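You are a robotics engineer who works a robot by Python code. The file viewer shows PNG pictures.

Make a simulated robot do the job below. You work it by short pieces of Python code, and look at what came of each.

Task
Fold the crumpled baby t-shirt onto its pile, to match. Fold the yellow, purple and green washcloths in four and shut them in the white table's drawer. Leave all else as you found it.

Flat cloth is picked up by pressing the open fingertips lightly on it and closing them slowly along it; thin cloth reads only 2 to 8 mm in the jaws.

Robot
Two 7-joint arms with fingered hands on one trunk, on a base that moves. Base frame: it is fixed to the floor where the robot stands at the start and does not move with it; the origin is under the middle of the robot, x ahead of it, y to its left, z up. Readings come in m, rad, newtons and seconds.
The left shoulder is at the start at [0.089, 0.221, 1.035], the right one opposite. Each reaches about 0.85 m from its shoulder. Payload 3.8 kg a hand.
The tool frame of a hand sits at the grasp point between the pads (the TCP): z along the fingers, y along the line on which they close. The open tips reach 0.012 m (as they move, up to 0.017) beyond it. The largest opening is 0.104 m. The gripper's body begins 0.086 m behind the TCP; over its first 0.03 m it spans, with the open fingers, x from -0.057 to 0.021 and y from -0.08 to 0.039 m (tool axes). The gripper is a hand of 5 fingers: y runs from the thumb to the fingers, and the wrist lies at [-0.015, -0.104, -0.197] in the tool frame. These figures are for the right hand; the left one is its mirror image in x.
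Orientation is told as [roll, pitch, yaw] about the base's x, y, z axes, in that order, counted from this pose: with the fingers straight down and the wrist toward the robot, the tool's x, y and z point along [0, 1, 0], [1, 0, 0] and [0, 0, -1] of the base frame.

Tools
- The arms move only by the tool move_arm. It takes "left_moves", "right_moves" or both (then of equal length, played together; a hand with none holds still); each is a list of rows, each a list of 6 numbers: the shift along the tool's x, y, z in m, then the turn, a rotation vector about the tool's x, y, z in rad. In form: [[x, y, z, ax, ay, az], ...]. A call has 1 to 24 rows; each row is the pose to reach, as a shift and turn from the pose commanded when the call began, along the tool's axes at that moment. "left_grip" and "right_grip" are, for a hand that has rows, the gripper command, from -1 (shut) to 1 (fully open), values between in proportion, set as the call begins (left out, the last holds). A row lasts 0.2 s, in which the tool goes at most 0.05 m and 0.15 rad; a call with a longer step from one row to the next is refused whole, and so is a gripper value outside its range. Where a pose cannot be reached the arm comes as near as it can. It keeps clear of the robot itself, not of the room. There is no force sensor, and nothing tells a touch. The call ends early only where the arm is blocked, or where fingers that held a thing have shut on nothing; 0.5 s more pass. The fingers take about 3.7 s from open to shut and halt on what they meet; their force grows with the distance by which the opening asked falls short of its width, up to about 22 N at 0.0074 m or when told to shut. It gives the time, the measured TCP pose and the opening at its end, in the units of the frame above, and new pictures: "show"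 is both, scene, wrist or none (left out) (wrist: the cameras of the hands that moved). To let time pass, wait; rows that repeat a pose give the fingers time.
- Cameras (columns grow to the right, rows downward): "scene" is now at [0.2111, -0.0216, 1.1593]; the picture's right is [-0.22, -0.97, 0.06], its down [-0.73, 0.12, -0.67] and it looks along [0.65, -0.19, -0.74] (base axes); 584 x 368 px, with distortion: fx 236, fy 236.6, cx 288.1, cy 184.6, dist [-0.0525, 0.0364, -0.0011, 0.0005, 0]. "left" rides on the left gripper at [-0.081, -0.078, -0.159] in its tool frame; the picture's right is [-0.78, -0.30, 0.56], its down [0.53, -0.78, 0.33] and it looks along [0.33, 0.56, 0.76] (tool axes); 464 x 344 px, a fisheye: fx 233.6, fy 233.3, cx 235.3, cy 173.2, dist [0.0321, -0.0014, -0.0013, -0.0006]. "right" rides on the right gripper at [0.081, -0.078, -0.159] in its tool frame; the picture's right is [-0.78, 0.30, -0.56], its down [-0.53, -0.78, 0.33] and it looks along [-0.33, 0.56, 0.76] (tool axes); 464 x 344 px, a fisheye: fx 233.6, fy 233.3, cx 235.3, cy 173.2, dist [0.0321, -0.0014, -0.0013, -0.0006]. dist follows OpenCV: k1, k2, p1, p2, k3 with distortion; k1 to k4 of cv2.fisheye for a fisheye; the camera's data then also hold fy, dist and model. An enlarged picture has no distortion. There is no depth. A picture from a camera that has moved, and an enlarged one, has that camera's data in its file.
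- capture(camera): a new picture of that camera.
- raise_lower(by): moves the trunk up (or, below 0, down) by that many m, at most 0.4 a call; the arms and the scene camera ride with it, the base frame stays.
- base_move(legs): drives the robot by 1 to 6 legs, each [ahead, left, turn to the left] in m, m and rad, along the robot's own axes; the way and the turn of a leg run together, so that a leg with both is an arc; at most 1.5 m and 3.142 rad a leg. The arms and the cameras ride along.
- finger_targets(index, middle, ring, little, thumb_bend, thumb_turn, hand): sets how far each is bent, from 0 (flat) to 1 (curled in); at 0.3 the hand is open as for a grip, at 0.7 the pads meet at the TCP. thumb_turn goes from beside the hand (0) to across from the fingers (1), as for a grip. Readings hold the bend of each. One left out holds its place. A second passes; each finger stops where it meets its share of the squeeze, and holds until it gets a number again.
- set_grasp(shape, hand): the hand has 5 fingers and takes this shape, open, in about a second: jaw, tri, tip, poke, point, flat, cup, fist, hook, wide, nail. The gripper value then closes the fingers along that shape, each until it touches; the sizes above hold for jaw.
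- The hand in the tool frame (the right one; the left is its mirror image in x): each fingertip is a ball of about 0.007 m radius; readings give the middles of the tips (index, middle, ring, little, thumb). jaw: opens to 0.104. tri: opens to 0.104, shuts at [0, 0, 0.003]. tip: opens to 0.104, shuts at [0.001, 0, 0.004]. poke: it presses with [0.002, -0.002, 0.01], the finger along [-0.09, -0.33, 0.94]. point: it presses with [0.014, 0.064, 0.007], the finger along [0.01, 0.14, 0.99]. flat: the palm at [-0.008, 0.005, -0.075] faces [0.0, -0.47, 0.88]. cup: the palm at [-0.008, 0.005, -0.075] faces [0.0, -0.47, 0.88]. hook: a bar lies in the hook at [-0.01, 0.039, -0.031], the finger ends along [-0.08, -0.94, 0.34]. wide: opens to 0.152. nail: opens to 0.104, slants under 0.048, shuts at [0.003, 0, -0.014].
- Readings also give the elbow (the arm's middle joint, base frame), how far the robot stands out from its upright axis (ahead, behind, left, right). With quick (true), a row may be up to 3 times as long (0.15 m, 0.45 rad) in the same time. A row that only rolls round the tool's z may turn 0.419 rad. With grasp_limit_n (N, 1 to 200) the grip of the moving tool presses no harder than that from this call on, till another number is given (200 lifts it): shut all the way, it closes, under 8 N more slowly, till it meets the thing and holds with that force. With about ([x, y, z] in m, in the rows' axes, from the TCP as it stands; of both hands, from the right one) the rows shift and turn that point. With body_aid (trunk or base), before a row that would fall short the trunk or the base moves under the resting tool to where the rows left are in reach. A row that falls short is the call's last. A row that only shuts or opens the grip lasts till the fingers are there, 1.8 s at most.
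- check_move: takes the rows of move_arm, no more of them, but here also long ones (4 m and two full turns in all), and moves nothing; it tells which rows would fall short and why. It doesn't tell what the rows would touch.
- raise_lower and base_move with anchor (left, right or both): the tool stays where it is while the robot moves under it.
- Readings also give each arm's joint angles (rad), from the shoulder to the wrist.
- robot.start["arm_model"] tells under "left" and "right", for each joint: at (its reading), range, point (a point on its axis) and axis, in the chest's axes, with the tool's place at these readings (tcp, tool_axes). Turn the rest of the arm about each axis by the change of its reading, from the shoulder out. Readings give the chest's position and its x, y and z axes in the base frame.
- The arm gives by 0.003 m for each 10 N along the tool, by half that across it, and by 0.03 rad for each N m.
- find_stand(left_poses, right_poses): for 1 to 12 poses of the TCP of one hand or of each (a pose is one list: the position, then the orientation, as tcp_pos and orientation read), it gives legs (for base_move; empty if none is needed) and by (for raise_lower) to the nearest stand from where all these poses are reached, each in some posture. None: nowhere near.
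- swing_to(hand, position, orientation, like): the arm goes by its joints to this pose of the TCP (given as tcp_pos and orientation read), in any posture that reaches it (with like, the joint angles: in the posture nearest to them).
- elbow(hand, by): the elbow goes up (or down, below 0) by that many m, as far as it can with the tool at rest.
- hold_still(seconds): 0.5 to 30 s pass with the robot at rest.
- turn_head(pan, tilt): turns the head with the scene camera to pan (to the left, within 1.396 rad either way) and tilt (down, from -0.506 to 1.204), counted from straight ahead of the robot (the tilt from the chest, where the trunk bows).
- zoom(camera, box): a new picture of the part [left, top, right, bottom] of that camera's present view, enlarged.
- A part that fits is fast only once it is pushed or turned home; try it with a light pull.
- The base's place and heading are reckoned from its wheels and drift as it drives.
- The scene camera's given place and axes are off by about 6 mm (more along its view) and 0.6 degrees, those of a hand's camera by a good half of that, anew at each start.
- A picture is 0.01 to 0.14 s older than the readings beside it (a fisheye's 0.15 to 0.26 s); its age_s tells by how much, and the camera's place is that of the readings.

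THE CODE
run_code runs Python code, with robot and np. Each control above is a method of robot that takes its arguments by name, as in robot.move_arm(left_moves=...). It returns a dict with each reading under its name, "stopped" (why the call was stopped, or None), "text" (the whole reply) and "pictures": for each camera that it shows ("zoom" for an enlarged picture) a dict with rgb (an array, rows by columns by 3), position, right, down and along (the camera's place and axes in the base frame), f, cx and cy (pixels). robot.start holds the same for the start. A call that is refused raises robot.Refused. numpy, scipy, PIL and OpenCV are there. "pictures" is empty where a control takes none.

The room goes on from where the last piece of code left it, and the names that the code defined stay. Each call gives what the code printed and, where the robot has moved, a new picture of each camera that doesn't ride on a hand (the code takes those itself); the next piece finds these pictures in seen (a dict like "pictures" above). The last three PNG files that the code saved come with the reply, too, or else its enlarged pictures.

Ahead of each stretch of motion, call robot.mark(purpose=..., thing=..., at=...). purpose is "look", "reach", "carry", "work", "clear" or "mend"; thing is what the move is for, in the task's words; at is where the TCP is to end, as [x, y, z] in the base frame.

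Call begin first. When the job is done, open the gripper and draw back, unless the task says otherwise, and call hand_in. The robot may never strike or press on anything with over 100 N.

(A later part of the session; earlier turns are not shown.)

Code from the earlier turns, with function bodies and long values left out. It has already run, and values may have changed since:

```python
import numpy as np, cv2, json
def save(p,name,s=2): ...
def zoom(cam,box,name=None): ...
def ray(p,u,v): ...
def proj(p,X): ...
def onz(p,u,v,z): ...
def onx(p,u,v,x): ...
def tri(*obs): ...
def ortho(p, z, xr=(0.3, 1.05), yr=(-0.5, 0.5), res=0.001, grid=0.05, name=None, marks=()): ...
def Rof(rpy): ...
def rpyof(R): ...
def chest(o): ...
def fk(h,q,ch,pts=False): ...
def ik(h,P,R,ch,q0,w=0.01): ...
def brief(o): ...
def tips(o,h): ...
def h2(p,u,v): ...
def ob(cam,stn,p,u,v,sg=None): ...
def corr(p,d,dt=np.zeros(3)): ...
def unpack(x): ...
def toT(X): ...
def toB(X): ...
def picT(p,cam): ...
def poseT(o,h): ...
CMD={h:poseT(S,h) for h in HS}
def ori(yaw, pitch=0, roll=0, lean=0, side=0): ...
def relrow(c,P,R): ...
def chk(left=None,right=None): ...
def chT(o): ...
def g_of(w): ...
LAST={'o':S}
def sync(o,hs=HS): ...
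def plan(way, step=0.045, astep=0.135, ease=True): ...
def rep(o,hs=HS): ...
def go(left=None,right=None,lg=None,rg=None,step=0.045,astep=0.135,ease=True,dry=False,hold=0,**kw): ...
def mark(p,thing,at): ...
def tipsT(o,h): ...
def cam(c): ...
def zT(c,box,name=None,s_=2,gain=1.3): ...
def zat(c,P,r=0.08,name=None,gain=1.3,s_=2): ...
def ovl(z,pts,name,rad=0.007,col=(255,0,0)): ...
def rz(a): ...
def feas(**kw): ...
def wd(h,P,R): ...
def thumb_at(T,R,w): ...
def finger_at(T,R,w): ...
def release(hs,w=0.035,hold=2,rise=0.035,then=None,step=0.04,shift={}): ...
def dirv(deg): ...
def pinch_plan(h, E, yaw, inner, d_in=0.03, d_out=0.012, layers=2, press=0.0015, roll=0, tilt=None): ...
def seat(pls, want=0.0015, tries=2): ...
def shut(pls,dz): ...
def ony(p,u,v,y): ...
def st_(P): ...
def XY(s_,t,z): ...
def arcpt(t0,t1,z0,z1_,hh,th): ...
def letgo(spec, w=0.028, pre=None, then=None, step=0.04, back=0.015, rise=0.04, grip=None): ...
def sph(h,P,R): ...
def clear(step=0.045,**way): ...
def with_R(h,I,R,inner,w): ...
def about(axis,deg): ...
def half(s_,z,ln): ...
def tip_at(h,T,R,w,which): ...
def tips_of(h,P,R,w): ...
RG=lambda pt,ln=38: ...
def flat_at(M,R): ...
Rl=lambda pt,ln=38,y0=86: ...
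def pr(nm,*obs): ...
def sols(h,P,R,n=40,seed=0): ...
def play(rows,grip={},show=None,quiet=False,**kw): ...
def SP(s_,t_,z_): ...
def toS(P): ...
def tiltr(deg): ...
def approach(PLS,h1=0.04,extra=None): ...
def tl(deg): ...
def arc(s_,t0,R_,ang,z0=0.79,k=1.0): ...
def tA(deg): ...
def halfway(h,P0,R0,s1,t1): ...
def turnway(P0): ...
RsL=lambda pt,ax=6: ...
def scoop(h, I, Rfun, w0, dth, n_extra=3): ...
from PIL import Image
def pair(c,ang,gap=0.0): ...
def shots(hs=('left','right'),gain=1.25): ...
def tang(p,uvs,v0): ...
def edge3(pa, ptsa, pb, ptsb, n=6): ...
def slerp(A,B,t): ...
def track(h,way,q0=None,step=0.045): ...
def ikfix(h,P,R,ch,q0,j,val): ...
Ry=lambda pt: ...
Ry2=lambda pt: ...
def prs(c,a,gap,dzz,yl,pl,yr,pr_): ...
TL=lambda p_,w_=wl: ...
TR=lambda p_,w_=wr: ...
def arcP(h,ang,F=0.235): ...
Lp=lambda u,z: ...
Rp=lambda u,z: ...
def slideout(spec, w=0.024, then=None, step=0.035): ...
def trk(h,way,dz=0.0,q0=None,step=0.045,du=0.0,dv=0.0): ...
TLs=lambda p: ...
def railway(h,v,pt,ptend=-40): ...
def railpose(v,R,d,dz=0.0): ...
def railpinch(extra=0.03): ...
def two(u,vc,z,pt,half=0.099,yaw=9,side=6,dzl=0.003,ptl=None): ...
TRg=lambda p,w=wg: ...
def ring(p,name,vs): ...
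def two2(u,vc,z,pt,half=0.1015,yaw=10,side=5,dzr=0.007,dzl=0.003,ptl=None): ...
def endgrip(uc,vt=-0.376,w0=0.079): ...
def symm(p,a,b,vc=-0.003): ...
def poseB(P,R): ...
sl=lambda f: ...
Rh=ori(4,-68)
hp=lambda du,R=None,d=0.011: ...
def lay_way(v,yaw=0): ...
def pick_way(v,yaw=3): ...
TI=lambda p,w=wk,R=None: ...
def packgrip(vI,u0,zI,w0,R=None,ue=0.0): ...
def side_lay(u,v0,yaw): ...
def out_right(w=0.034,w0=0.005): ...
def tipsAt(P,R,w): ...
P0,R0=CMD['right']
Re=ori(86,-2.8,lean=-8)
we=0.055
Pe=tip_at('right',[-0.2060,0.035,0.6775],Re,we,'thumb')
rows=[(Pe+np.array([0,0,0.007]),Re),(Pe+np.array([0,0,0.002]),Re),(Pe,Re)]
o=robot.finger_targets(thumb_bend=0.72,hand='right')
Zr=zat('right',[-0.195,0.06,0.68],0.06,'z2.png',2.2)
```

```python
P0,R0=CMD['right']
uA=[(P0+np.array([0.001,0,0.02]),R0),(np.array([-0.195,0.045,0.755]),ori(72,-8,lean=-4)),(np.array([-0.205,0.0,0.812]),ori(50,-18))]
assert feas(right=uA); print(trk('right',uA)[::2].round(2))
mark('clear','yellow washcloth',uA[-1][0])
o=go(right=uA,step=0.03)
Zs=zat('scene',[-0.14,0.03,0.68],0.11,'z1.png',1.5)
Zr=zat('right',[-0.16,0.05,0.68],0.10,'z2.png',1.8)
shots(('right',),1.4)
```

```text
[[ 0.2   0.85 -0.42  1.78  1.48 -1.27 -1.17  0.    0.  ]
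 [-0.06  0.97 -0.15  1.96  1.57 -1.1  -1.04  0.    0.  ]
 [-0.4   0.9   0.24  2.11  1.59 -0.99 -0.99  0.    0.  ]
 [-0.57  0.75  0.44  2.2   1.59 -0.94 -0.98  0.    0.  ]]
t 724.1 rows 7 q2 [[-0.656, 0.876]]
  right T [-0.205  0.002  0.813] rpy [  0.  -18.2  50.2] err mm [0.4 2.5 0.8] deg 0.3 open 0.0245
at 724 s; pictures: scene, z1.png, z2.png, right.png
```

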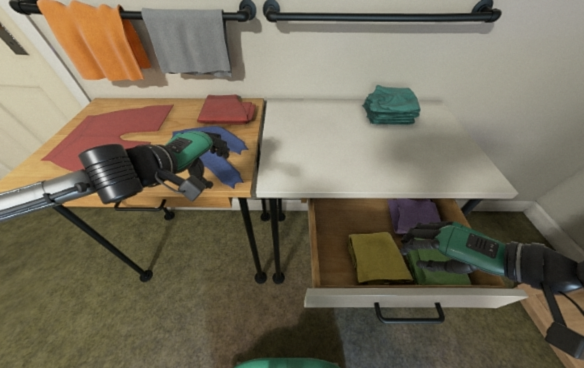

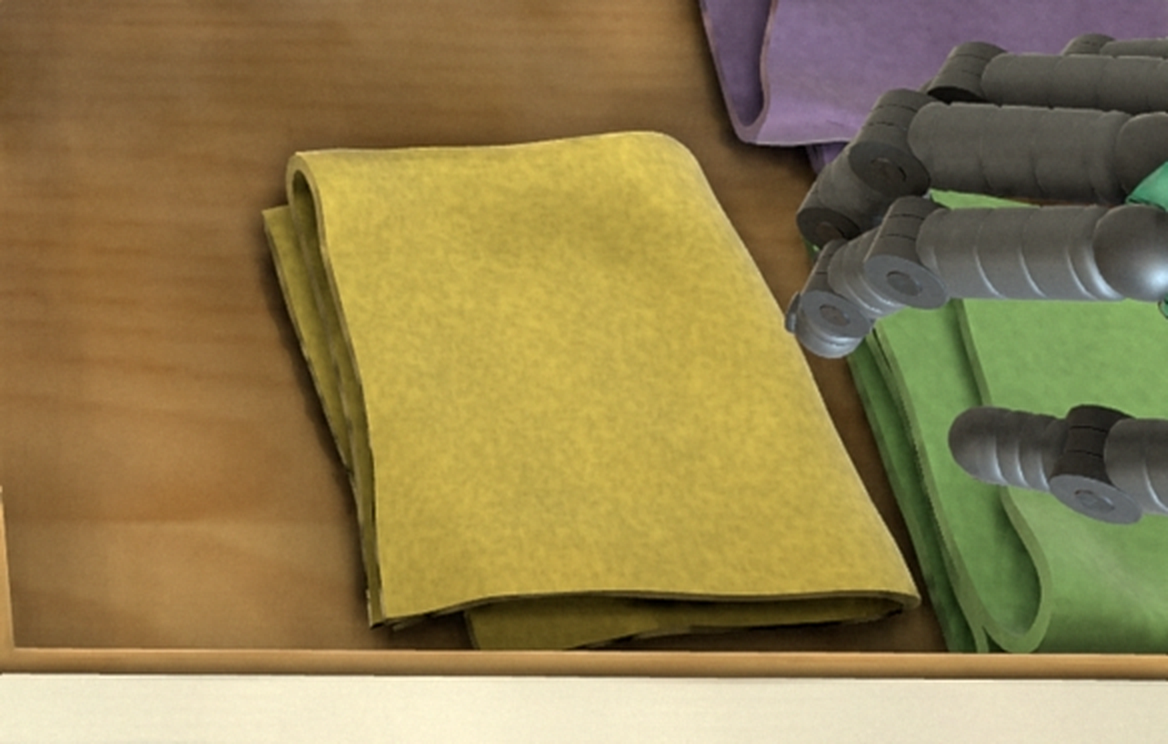

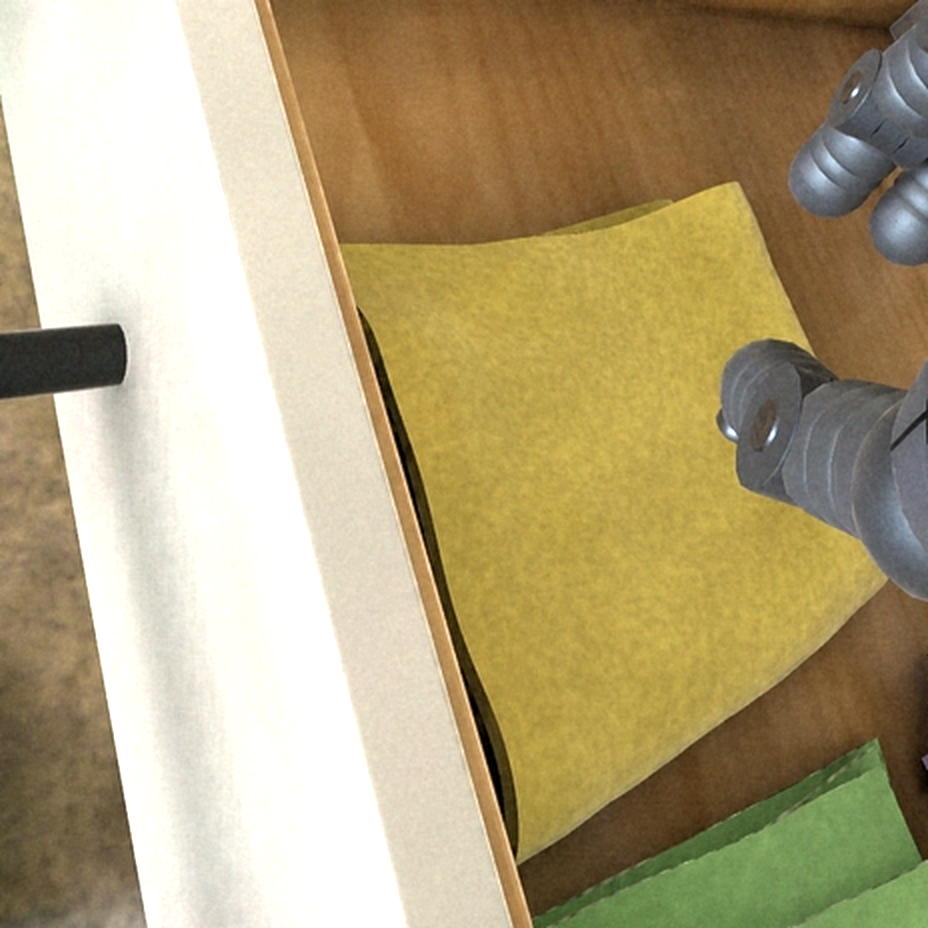

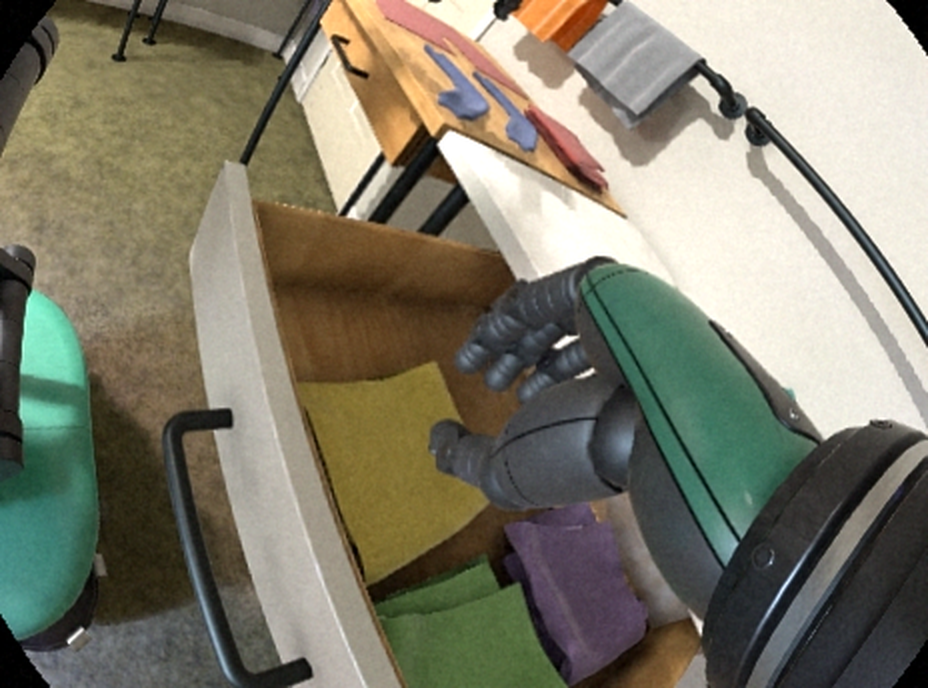

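```python
print(onz(Zs,468,612,0.674).round(3),onz(Zs,370,625,0.679).round(3),onz(Zs,386,620,0.682).round(3))
p=cam('right'); ps=cam('scene')
pr('handle L',(p,172/2,428/2),(ps,379.5,319))
pr('handle R',(p,240/2,675/2),(ps,441.5,319))
hA=[(np.array([-0.285,-0.022,0.812]),ori(20,-36)),(np.array([-0.325,-0.005,0.76]),ori(10,-54)),(np.array([-0.325,0.008,0.712]),ori(5,-66)),hp(-0.292)]
print(hp(-0.292)[0].round(3)); print(feas(right=hA)); print(trk('right',hA).round(2))
print(robot.start['arm_model']['right'].keys() if isinstance(robot.start['arm_model']['right'],dict) else '')
try: print([j['range'] for j in robot.start['arm_model']['right']['joints']])
except Exception as e: print(robot.start['arm_model']['right'])
```

```text
[-0.201  0.075  0.674] [-0.206  0.102  0.679] [-0.206  0.099  0.682]
handle L [-0.288  0.07   0.692] [1.1 1.1]
handle R [-0.292 -0.061  0.704] [0.2 0.2]
[-0.284  0.011  0.693]
True
[[-0.72  0.79  0.5   2.23  1.68 -0.79 -1.03  0.    0.  ]
 [-0.82  0.62  0.56  2.29  1.7  -0.74 -1.11  0.    0.  ]
 [-0.9   0.45  0.59  2.33  1.75 -0.7  -1.23  0.    0.  ]
 [-0.95  0.27  0.59  2.36  1.81 -0.68 -1.36  0.    0.  ]
 [-0.98  0.08  0.57  2.37  1.89 -0.68 -1.52  0.    0.  ]
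 [-0.96 -0.13  0.57  2.3   2.04 -0.81 -1.79  0.    0.  ]
 [-0.91 -0.29  0.57  2.17  2.17 -0.96 -2.03  0.    0.  ]
 [-0.82 -0.37  0.58  1.99  2.27 -1.09 -2.21  0.    0.  ]
 [-0.71 -0.38  0.58  1.77  2.39 -1.22 -2.4   0.    0.  ]
 [-0.58 -0.37  0.59  1.59  2.43 -1.29 -2.5   0.    0.  ]
 [-0.52 -0.35  0.59  1.55  2.43 -1.27 -2.52  0.    0.  ]]
dict_keys(['at', 'range', 'point', 'axis', 'slides', 'tcp', 'tool_axes'])
{'at': [1.00688, 1.0273, -0.49428, 2.36143, -2.22128, 1.69506, -2.24275], 'range': [[-1.15192, 2.96706], [-0.40143, 2.56563], [-2.56563, 2.56563], [0.03491, 2.51327], [-2.86234, 2.86234], [-2.00713, 2.00713], [-3.00197, 3.00197]], 'point': [[0.0396, -0.1521, 0.0002], [0.0396, -0.2211, 0.0002], [0.0779, -0.2961, -0.024], [0.1913, -0.4638, -0.0649], [0.245, -0.3945, 0.0], [0.3033, -0.2203, 0.1265], [0.3475, -0.22, 0.0937]], 'axis': [[0.0, -1.0, 0.0], [-0.5342, 0.0, -0.8454], [0.4371, -0.8559, -0.2762], [-0.3835, -0.4552, 0.8036], [0.2616, 0.7809, 0.5672], [-0.4725, 0.616, -0.6303], [0.8027, 0.0055, -0.5964]], 'slides': [False, False, False, False, False, False, False], 'tcp': [0.459, -0.2044, -0.0333], 'tool_axes': [[-0.0094, 1.0, -0.0034], [0.9593, 0.0099, 0.2821], [0.2821, -0.0006, -0.9594]]}
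at 724 s; pictures: scene
```

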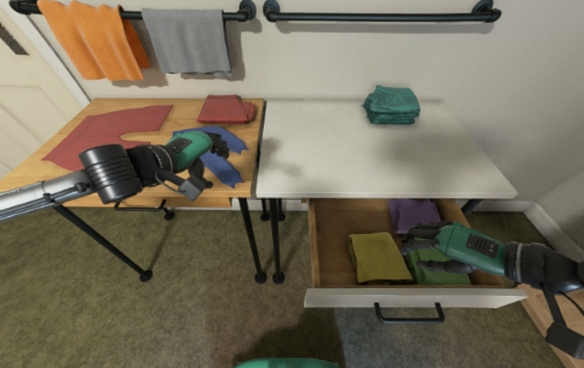

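```python
Rg=ori(5,-66)
hA=[(np.array([-0.285,-0.018,0.812]),ori(22,-35)),(np.array([-0.320,-0.004,0.762]),ori(11,-53)),(np.array([-0.318,0.008,0.712]),ori(6,-64))]
hB=[(np.array([-0.303,0.009,0.70]),Rg),hp(-0.289,Rg,0.009)]
assert feas(right=hA+hB)
mark('reach',"white table's drawer",hB[-1][0])
o=go(right=hA,rg=0.044,step=0.035,astep=0.11,grasp_limit_n=200)
print(tipsT(o,'right').round(3),o['right_joint angles'])
p=cam('right'); shots(('right',),1.3)
Zs=zat('scene',[-0.29,0.0,0.70],0.1,'z1.png',1.3)
```

```text
t 727.0 rows 12 q2 [[-0.771, -0.173]]
  right T [-0.318  0.01   0.712] rpy [ -0.2 -64.2   5.8] err mm [0.2 1.8 0.1] deg 0.5 open 0.0433
[[-0.302  0.017  0.736]
 [-0.3    0.001  0.737]
 [-0.301 -0.017  0.738]
 [-0.311 -0.032  0.745]
 [-0.328  0.009  0.684]] [-0.771, -0.173, 0.368, 1.705, 2.679, -1.122, -2.632]
at 727 s; pictures: scene, right.png, z1.png
```

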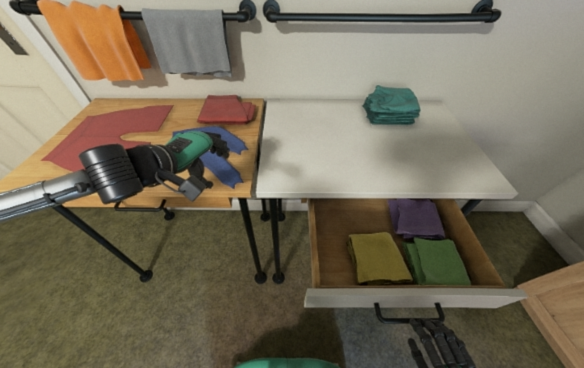

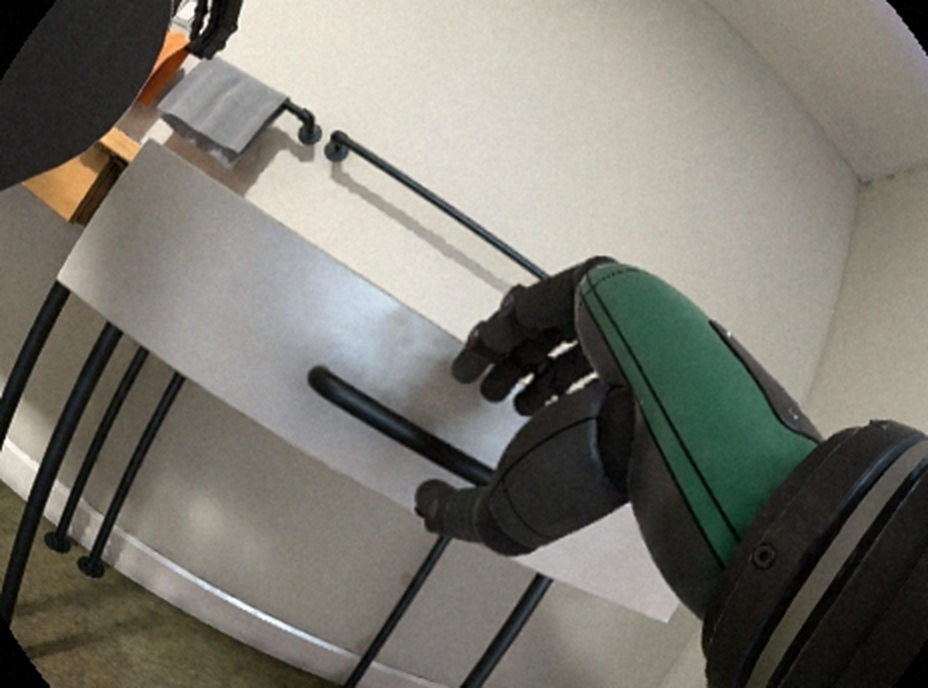

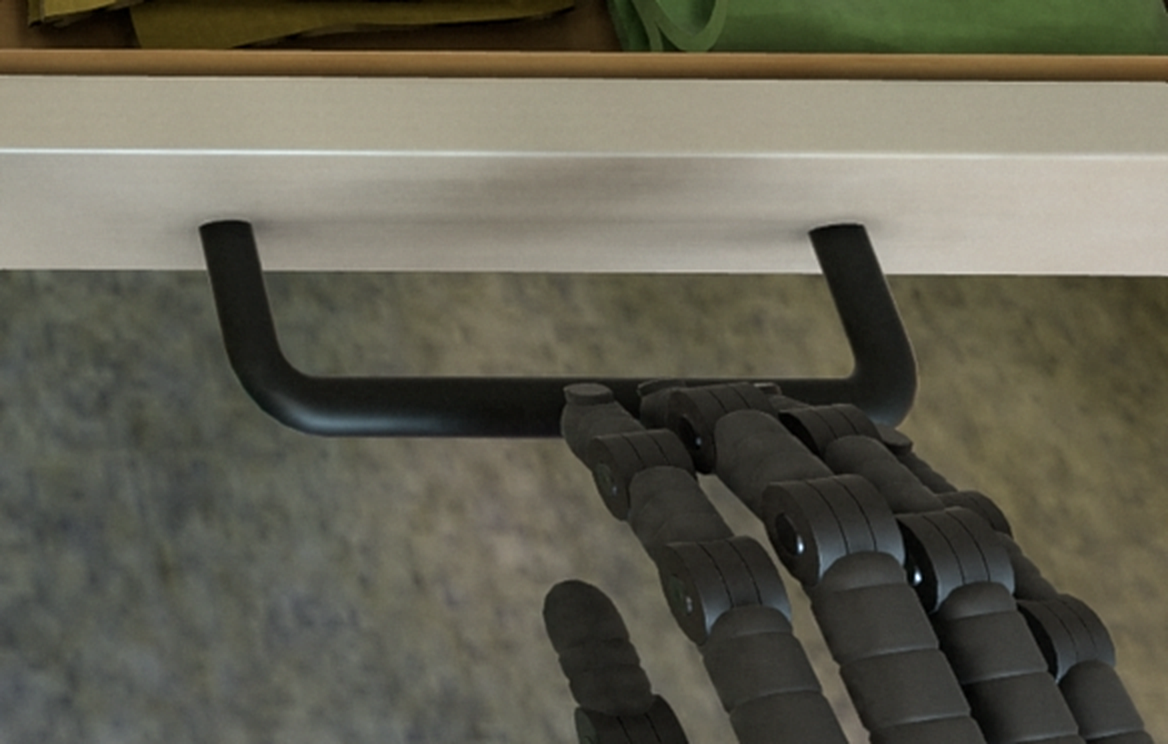

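```python
print(onz(Zs,450,407,0.6975).round(4))
for px in ((400,428),(450,458)):
    o_,d_=ray(p,px[0]/2,px[1]/2); print((o_+d_*(-0.291-o_[0])/d_[0]).round(4))
Zs=zat('scene',[-0.09,-0.03,0.68],0.17,'z1.png',1.5)
Zl=zat('left',[-0.05,-0.03,0.69],0.12,'z2.png',1.5)
```

```text
[-0.294  0.032  0.698]
[-0.291  0.026  0.697]
[-0.291 -0.001  0.697]
at 727 s; pictures: z1.png, z2.png
```

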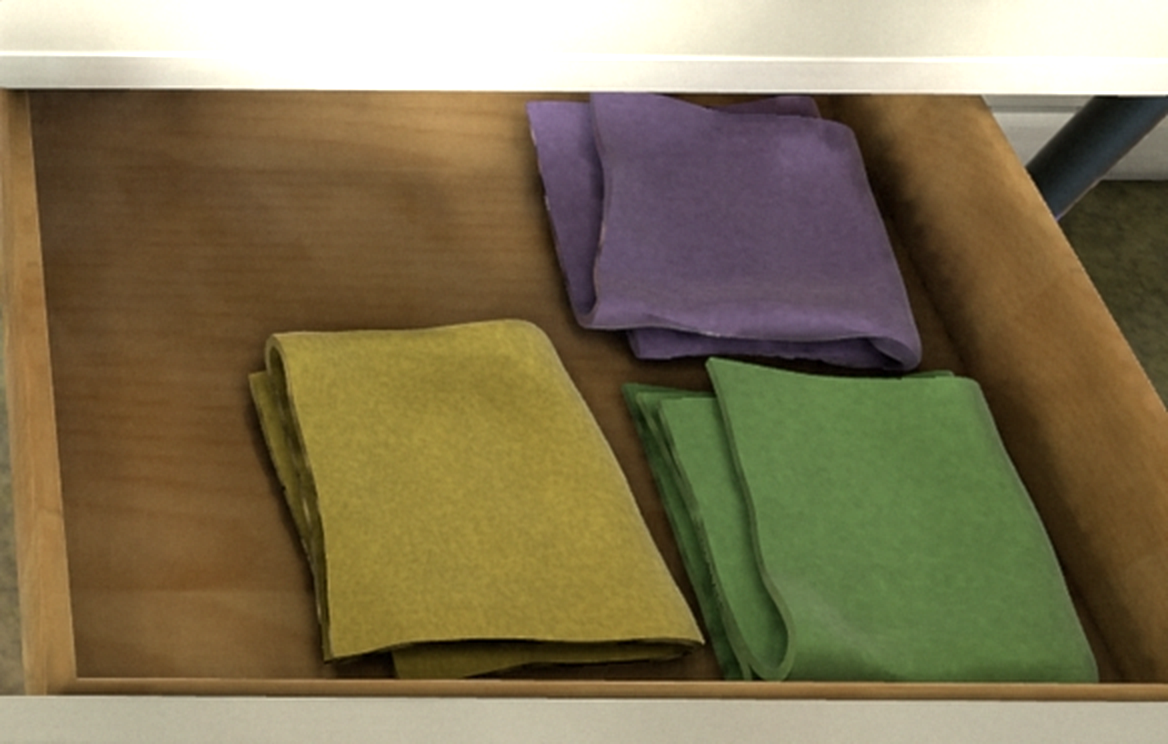

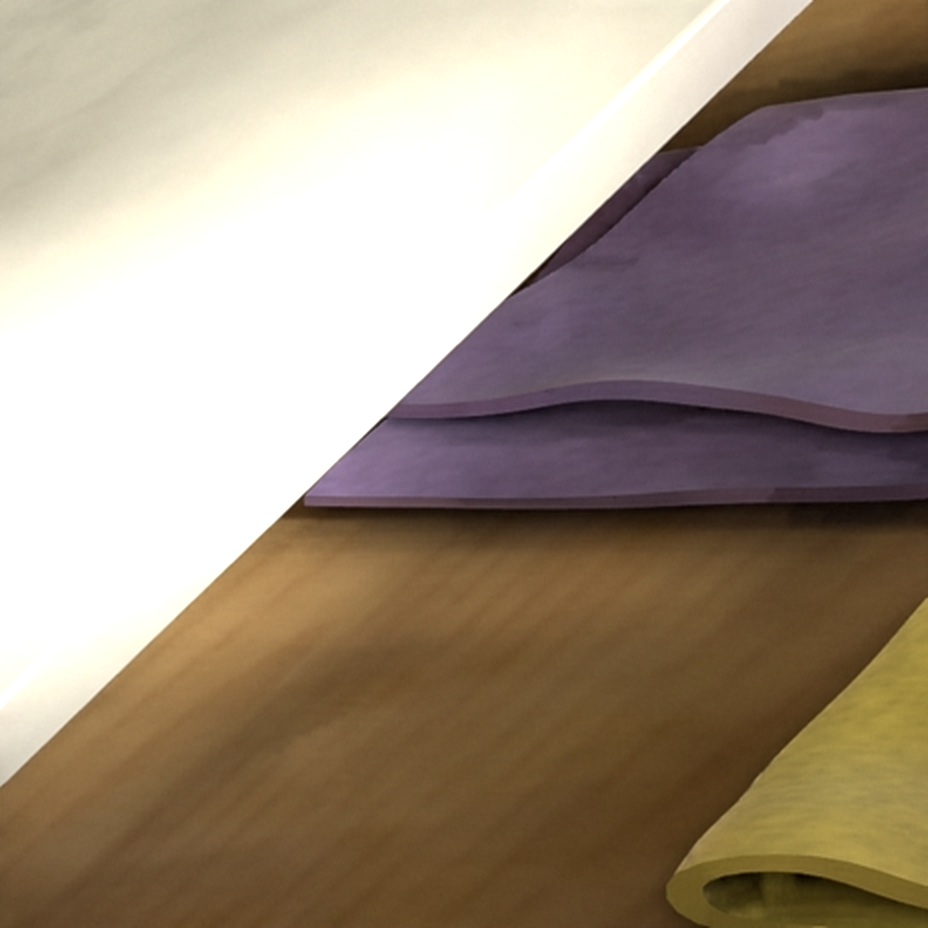

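```python
hB=[(np.array([-0.303,0.009,0.701]),Rg),hp(-0.290,Rg,0.010)]
assert feas(right=hB+[hp(-0.1,Rh,0.010),hp(0.0,Rh,0.010)])
o=go(right=hB,step=0.02)
o=play({'right':[CMD['right']]},{'right':0.0})
print(tipsT(o,'right').round(3))
mark('work',"white table's drawer",hp(0.0,Rh,0.010)[0])
o=go(right=[hp(-0.2,Rh,0.010),hp(-0.012,Rh,0.010)],step=0.025)
print(tipsT(o,'right').round(3),o['right_joint angles'])
shots(('right',),1.3)
Zs=zat('scene',[-0.02,0.0,0.72],0.16,'z1.png',1.3)
```

```text
t 728.2 rows 3 q2 [[-0.679, -0.038]]
  right T [-0.283  0.013  0.694] rpy [ -0.6 -66.    5.6] err mm [0.  1.8 0.7] deg 0.2 open 0.0433
t 730.1 rows 1 q2 [[-0.679, -0.04]]
  right T [-0.281  0.013  0.695] rpy [ -0.8 -66.1   5.9] err mm [1.8 2.  2.1] deg 0.4 open 0.0
[[-0.274  0.019  0.7  ]
 [-0.276  0.002  0.697]
 [-0.277 -0.014  0.697]
 [-0.285 -0.03   0.708]
 [-0.282  0.013  0.687]]
t 733.2 rows 13 q2 [[0.096, -0.016]]
  right T [-0.01   0.011  0.693] rpy [  0.3 -67.9   4. ] err mm [-5.1  0.8 -0.7] deg 0.3 open 0.0
[[-0.007  0.019  0.692]
 [-0.008 -0.     0.693]
 [-0.009 -0.014  0.692]
 [-0.017 -0.031  0.703]
 [-0.01   0.011  0.687]] [0.096, -0.016, 0.248, 1.112, 2.697, -0.829, -2.744]
at 733 s; pictures: scene, right.png, z1.png
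```

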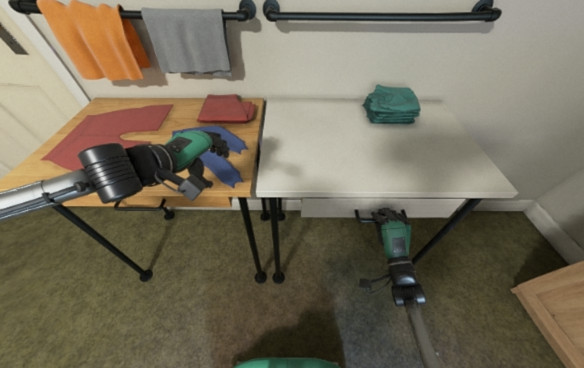

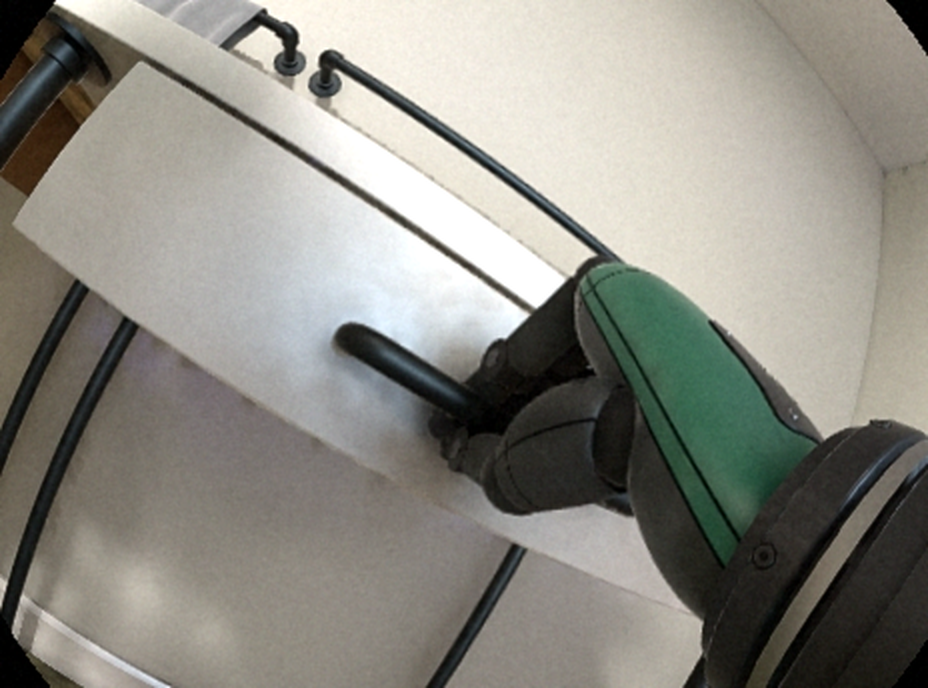

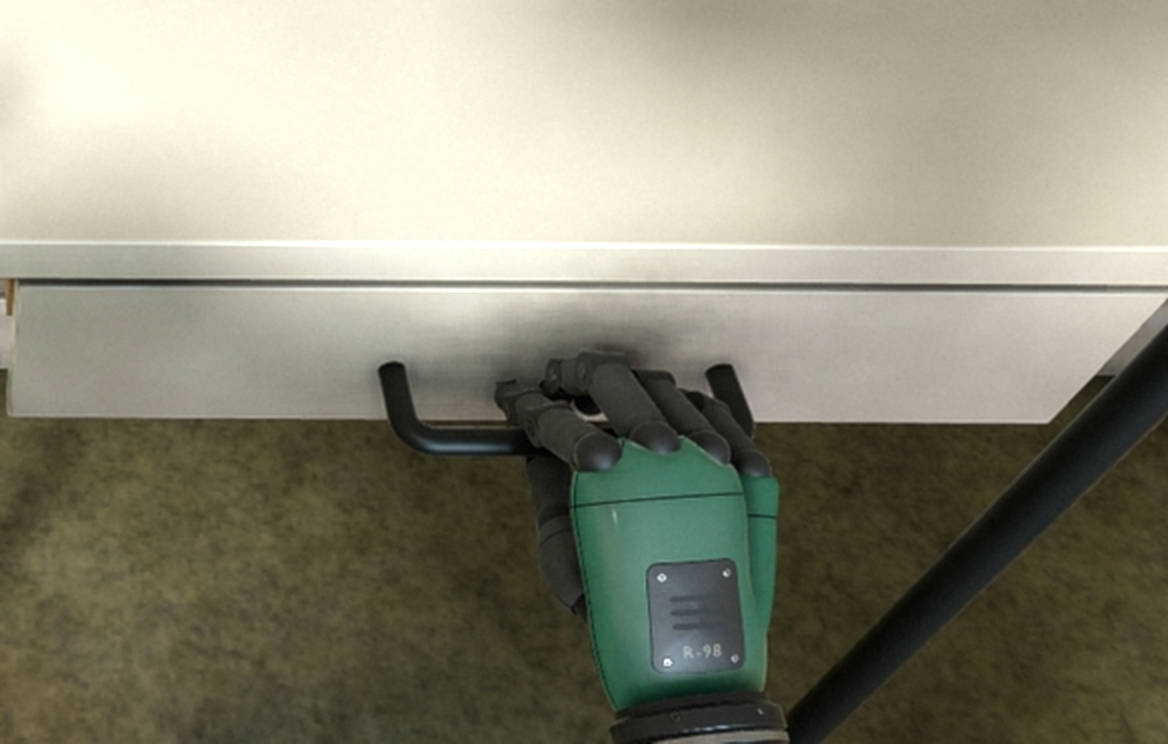

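```python
print(onz(Zs,470,442,0.6975).round(4),onz(Zs,391,368,0.6975).round(4))
p=cam('right'); print(pr('foot',(Zs,391,368),(p,345/2,338/2)))
```

```text
[-0.038  0.044  0.698] [-0.002  0.07   0.698]
foot [-0.003  0.07   0.699] [0.1 0.1]
[-0.003  0.07   0.699]
at 733 s; pictures: none, as the robot has not moved
```

```python
R2=ori(4,-74)
def barpose(ub,R,d=0.0245): return (np.array([ub,0.010,0.6985])+R[:,2]*d+np.array([0.005,0,0]),R)
print(barpose(-0.035,Rh)[0].round(4),CMD['right'][0].round(4))
wy=[barpose(-0.02,ori(4,-72)),barpose(-0.003,R2)]
print([w[0].round(4) for w in wy]); assert feas(right=wy+[barpose(0.006,R2)])
o=go(right=wy,step=0.012)
print(o['right_joint angles'])
Zs=zat('scene',[-0.02,0.0,0.72],0.16,'z1.png',1.3)
shots(('right',),1.3)
```

```text
[-0.007  0.012  0.689] [-0.005  0.011  0.694]
[array([0.008, 0.012, 0.691]), array([0.025, 0.012, 0.692])]
t 734.3 rows 4 q2 [[0.3, -0.033]]
  right T [0.021 0.012 0.694] rpy [  1.6 -73.3   2.5] err mm [-4.6  0.1  2. ] deg 0.8 open 0.0
[0.3, -0.033, 0.353, 0.803, 2.639, -1.035, -2.794]
at 734 s; pictures: scene, z1.png, right.png
```

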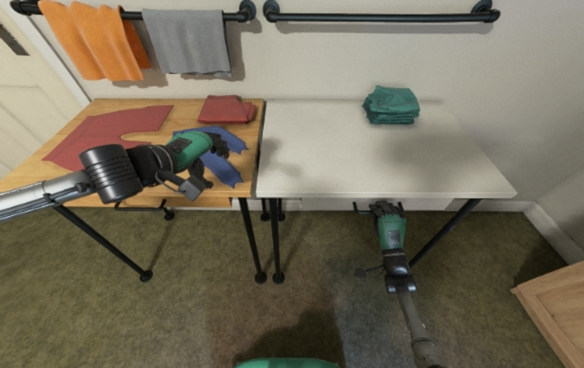

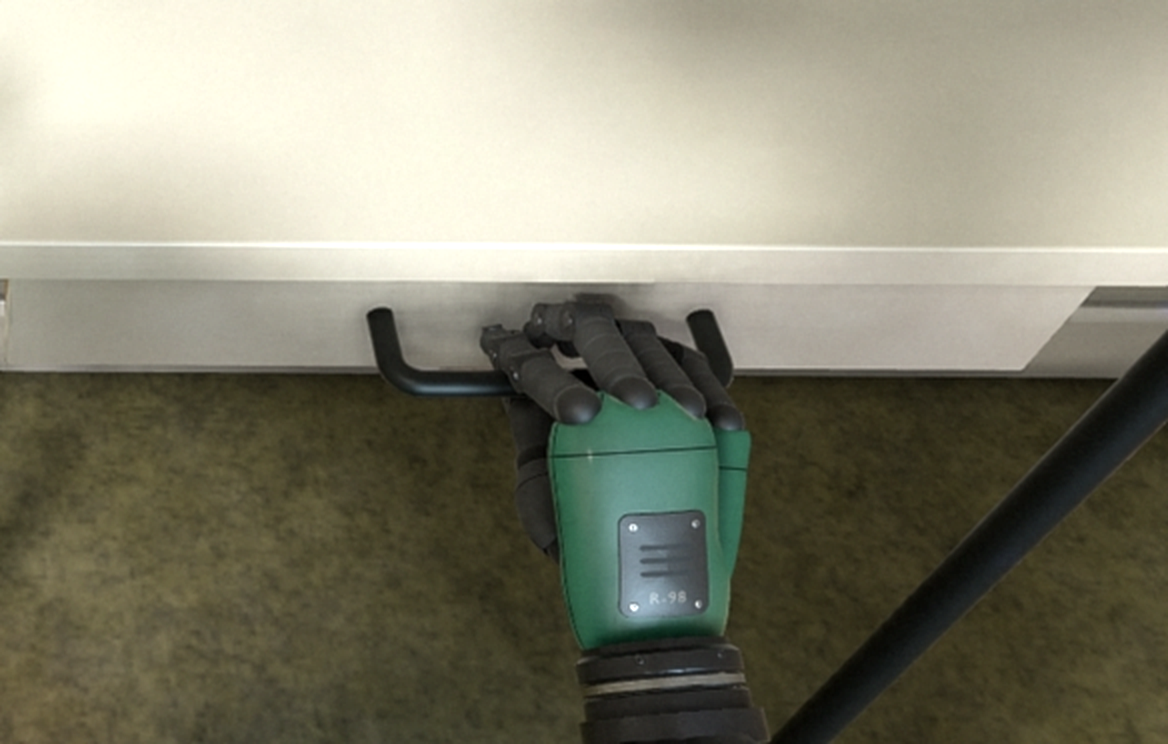

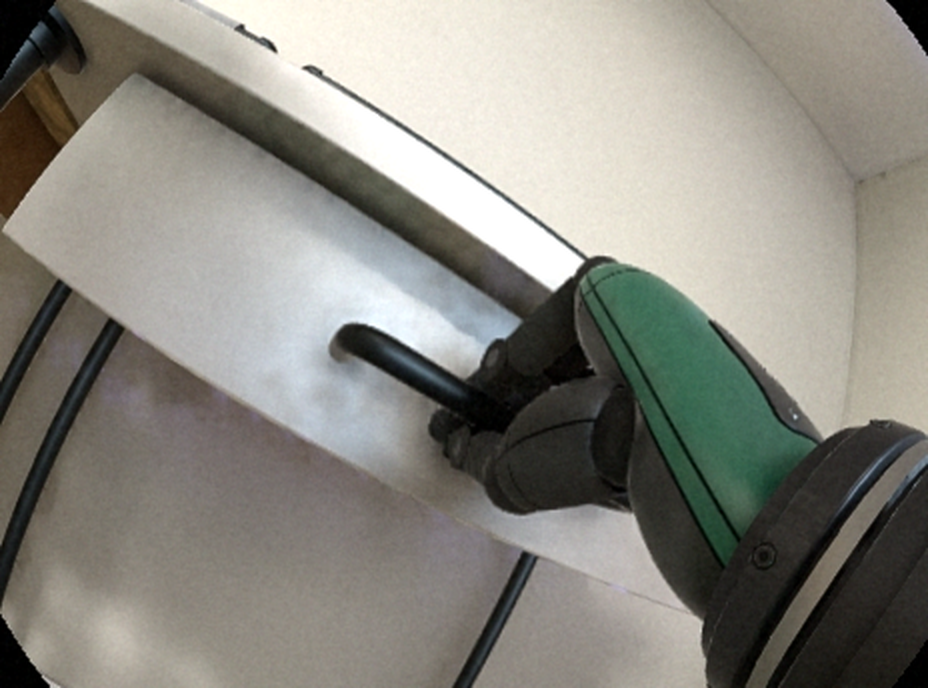

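```python
print(onz(Zs,450,383,0.6975).round(4),onz(Zs,380,314,0.6975).round(4))
o=go(right=[barpose(0.004,R2)],step=0.005)
Zs=zat('scene',[-0.02,0.0,0.72],0.16,'z1.png',1.3)
```

```text
[-0.008  0.046  0.698] [0.028 0.069 0.698]
t 735.1 rows 2 q2 [[0.325, -0.03]]
  right T [0.025 0.012 0.694] rpy [  1.5 -73.3   2.6] err mm [-7.3  0.2  2.2] deg 0.8 open 0.0
at 735 s; pictures: scene, z1.png
```

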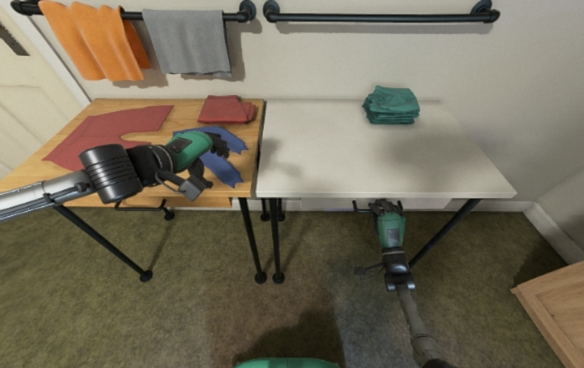

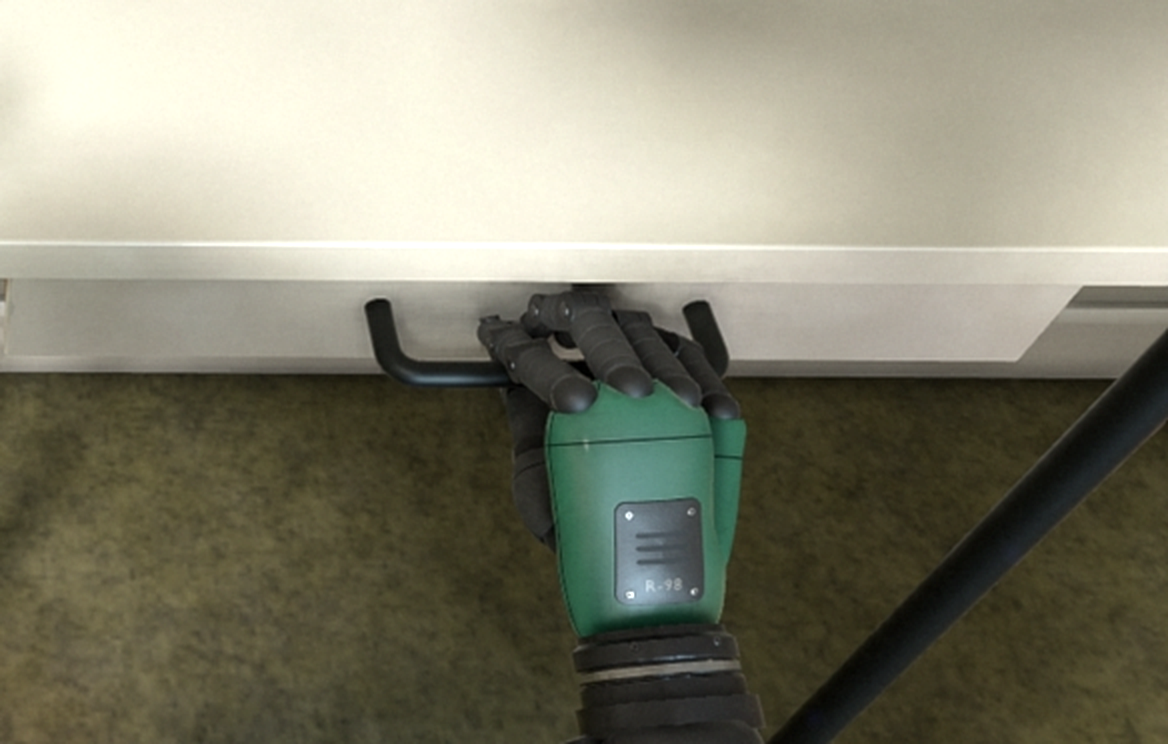

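```python
print(onz(Zs,450,373,0.6975).round(4),onz(Zs,377,304,0.6975).round(4))
mark('clear',"white table's drawer",[-0.17,-0.03,0.745])
P,R=CMD['right']; Q=np.array([0.0235,0.011,0.692])
o=play({'right':[(Q+np.array([0.003,0,0]),R),(Q+np.array([0.001,0,0]),R),(Q,R),(Q+np.array([-0.002,0,0.0005]),R),(Q+np.array([-0.005,0,0.001]),R)]},{'right':0.034})
print(tipsT(o,'right').round(3))
shots(('right',),1.3)
```

```text
[-0.004  0.045  0.698] [0.033 0.069 0.698]
t 736.6 rows 5 q2 [[0.293, -0.04]]
  right T [0.018 0.013 0.693] rpy [  0.4 -73.8   3.6] err mm [-0.7  1.9 -0. ] deg 0.2 open 0.0399
[[ 0.028  0.019  0.728]
 [ 0.028  0.002  0.715]
 [ 0.026 -0.014  0.716]
 [ 0.017 -0.029  0.721]
 [ 0.013  0.013  0.668]]
at 737 s; pictures: scene, right.png
```

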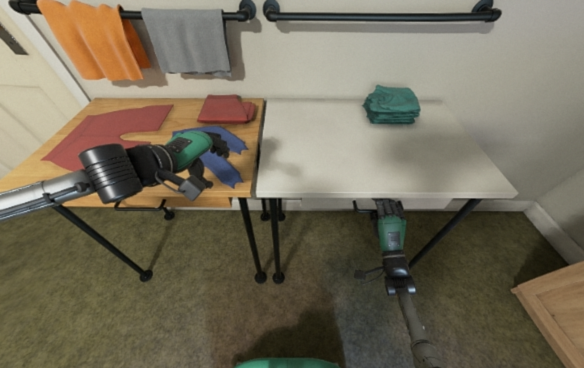

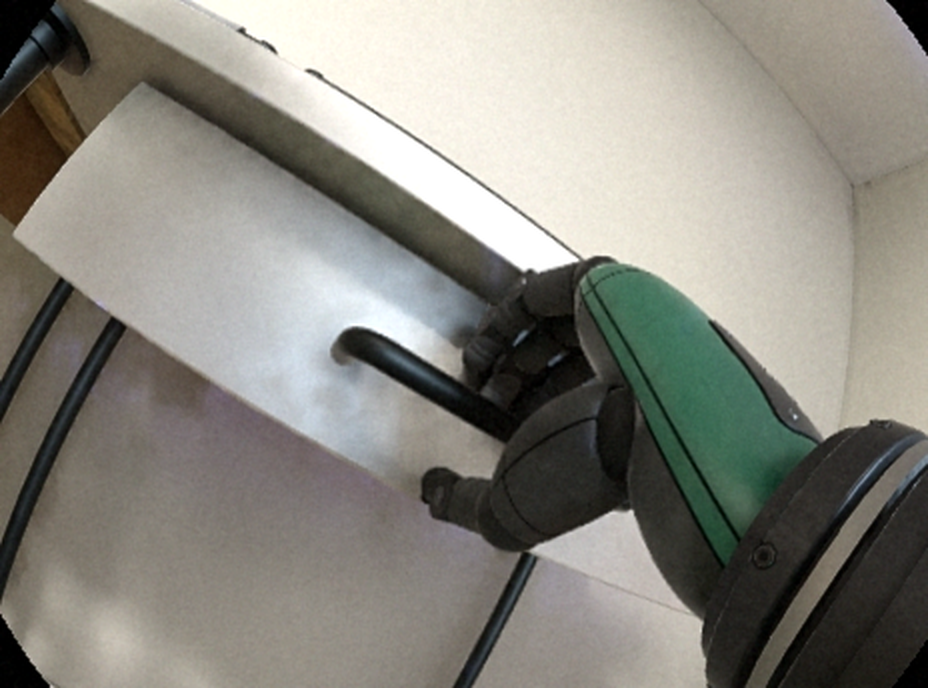

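```python
wy=[(np.array([-0.035,0.010,0.697]),R2),(np.array([-0.10,0.0,0.712]),ori(6,-64)),(np.array([-0.17,-0.03,0.755]),ori(10,-48))]
assert feas(right=wy); print(trk('right',wy)[::2].round(2))
rows=plan({'right':wy},0.04)['right']
o=play({'right':rows},{'right':0.045})
ps=cam('scene'); Image.fromarray(ps['rgb']).resize((1168,736),Image.LANCZOS).save('scene.png')
Zs=zat('scene',[-0.02,0.0,0.72],0.16,'z1.png',1.3)
Zp=zat('scene',[0.385,-0.1,0.81],0.13,'z2.png',1.5)
```

```text
[[ 0.21 -0.05  0.36  0.91  2.63 -1.04 -2.78  0.    0.  ]
 [-0.18 -0.06  0.31  1.44  2.58 -0.8  -2.58  0.    0.  ]
 [-0.54  0.18  0.24  1.9   2.53 -0.44 -2.28  0.    0.  ]]
t 739.0 rows 7 q2 [[-0.627, 0.251]]
  right T [-0.17  -0.028  0.755] rpy [ -0.2 -47.9  10. ] err mm [0.  2.4 0.1] deg 0.2 open 0.0441
at 739 s; pictures: scene, scene.png, z1.png, z2.png
```

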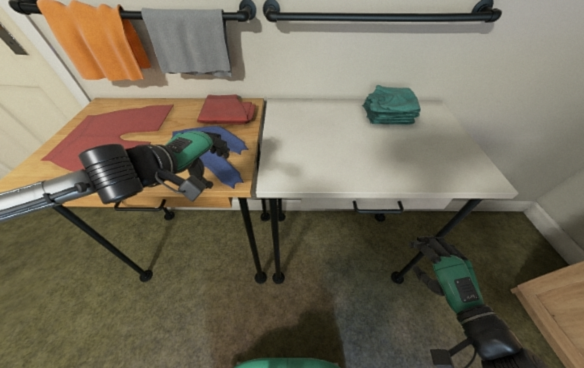

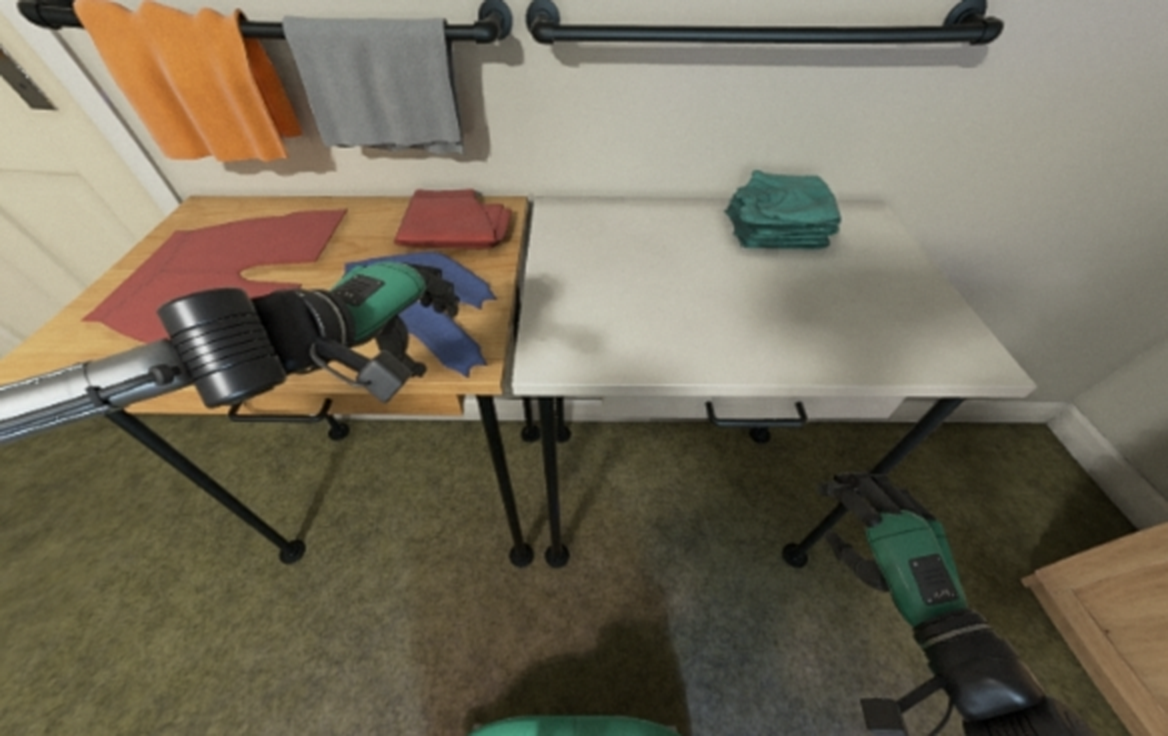

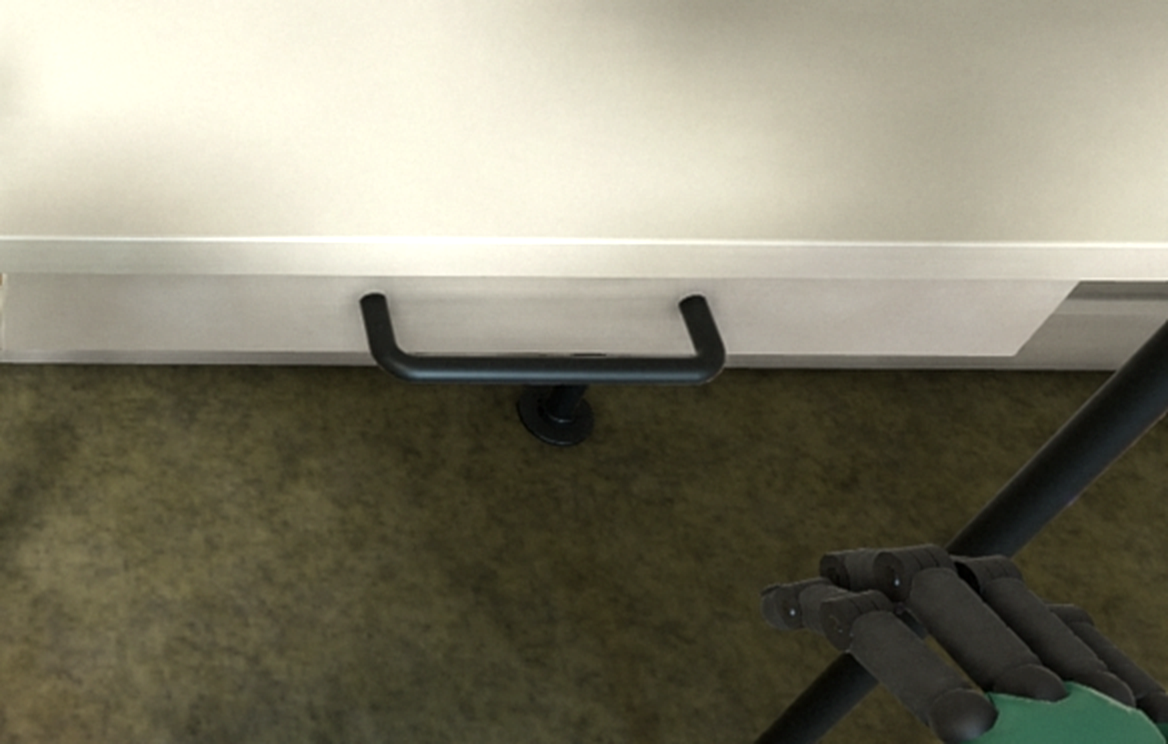

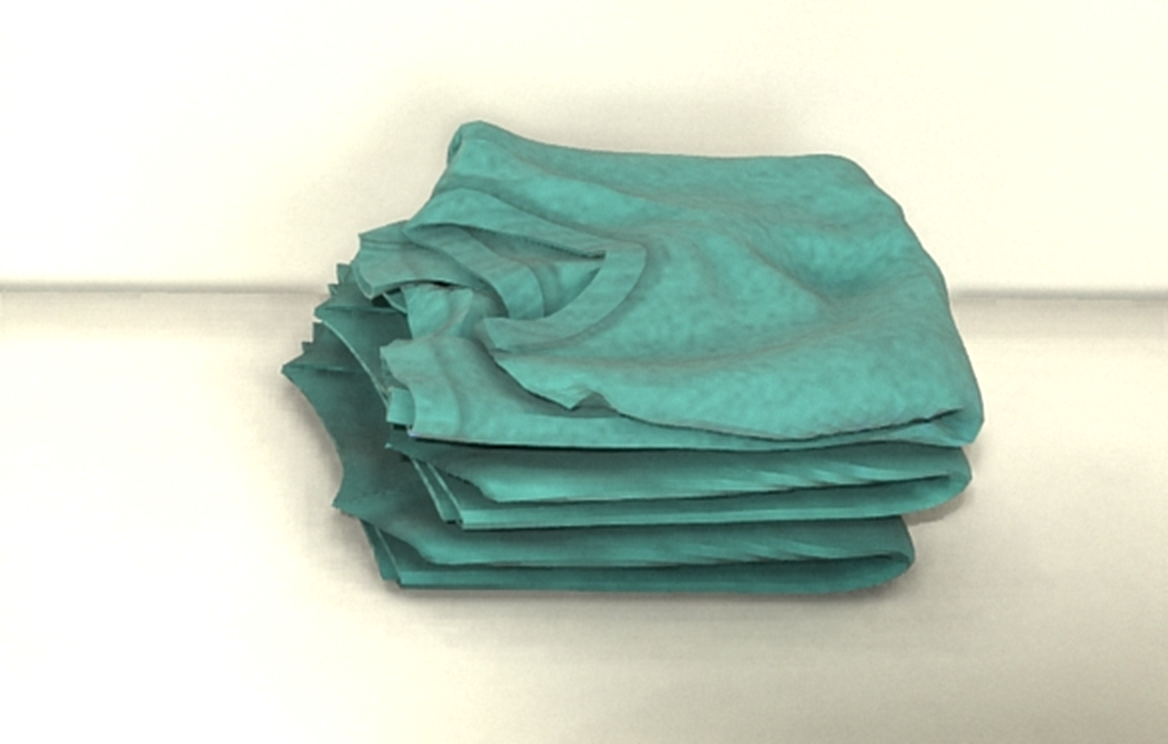

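```python
print('bar',onz(Zs,480,370,0.6975).round(4),'face',onz(Zs,373,299,0.6975).round(4),'table edge',onz(Zs,480,239,0.785).round(4))
shots(('right','left'),1.3)
Image.fromarray(robot.start['pictures']['scene']['rgb']).resize((1168,736),Image.LANCZOS).save('start.png')
```

```text
bar [-0.004  0.031  0.698] face [0.033 0.069 0.698] table edge [-0.004  0.054  0.785]
at 739 s; pictures: right.png, left.png, start.png
```

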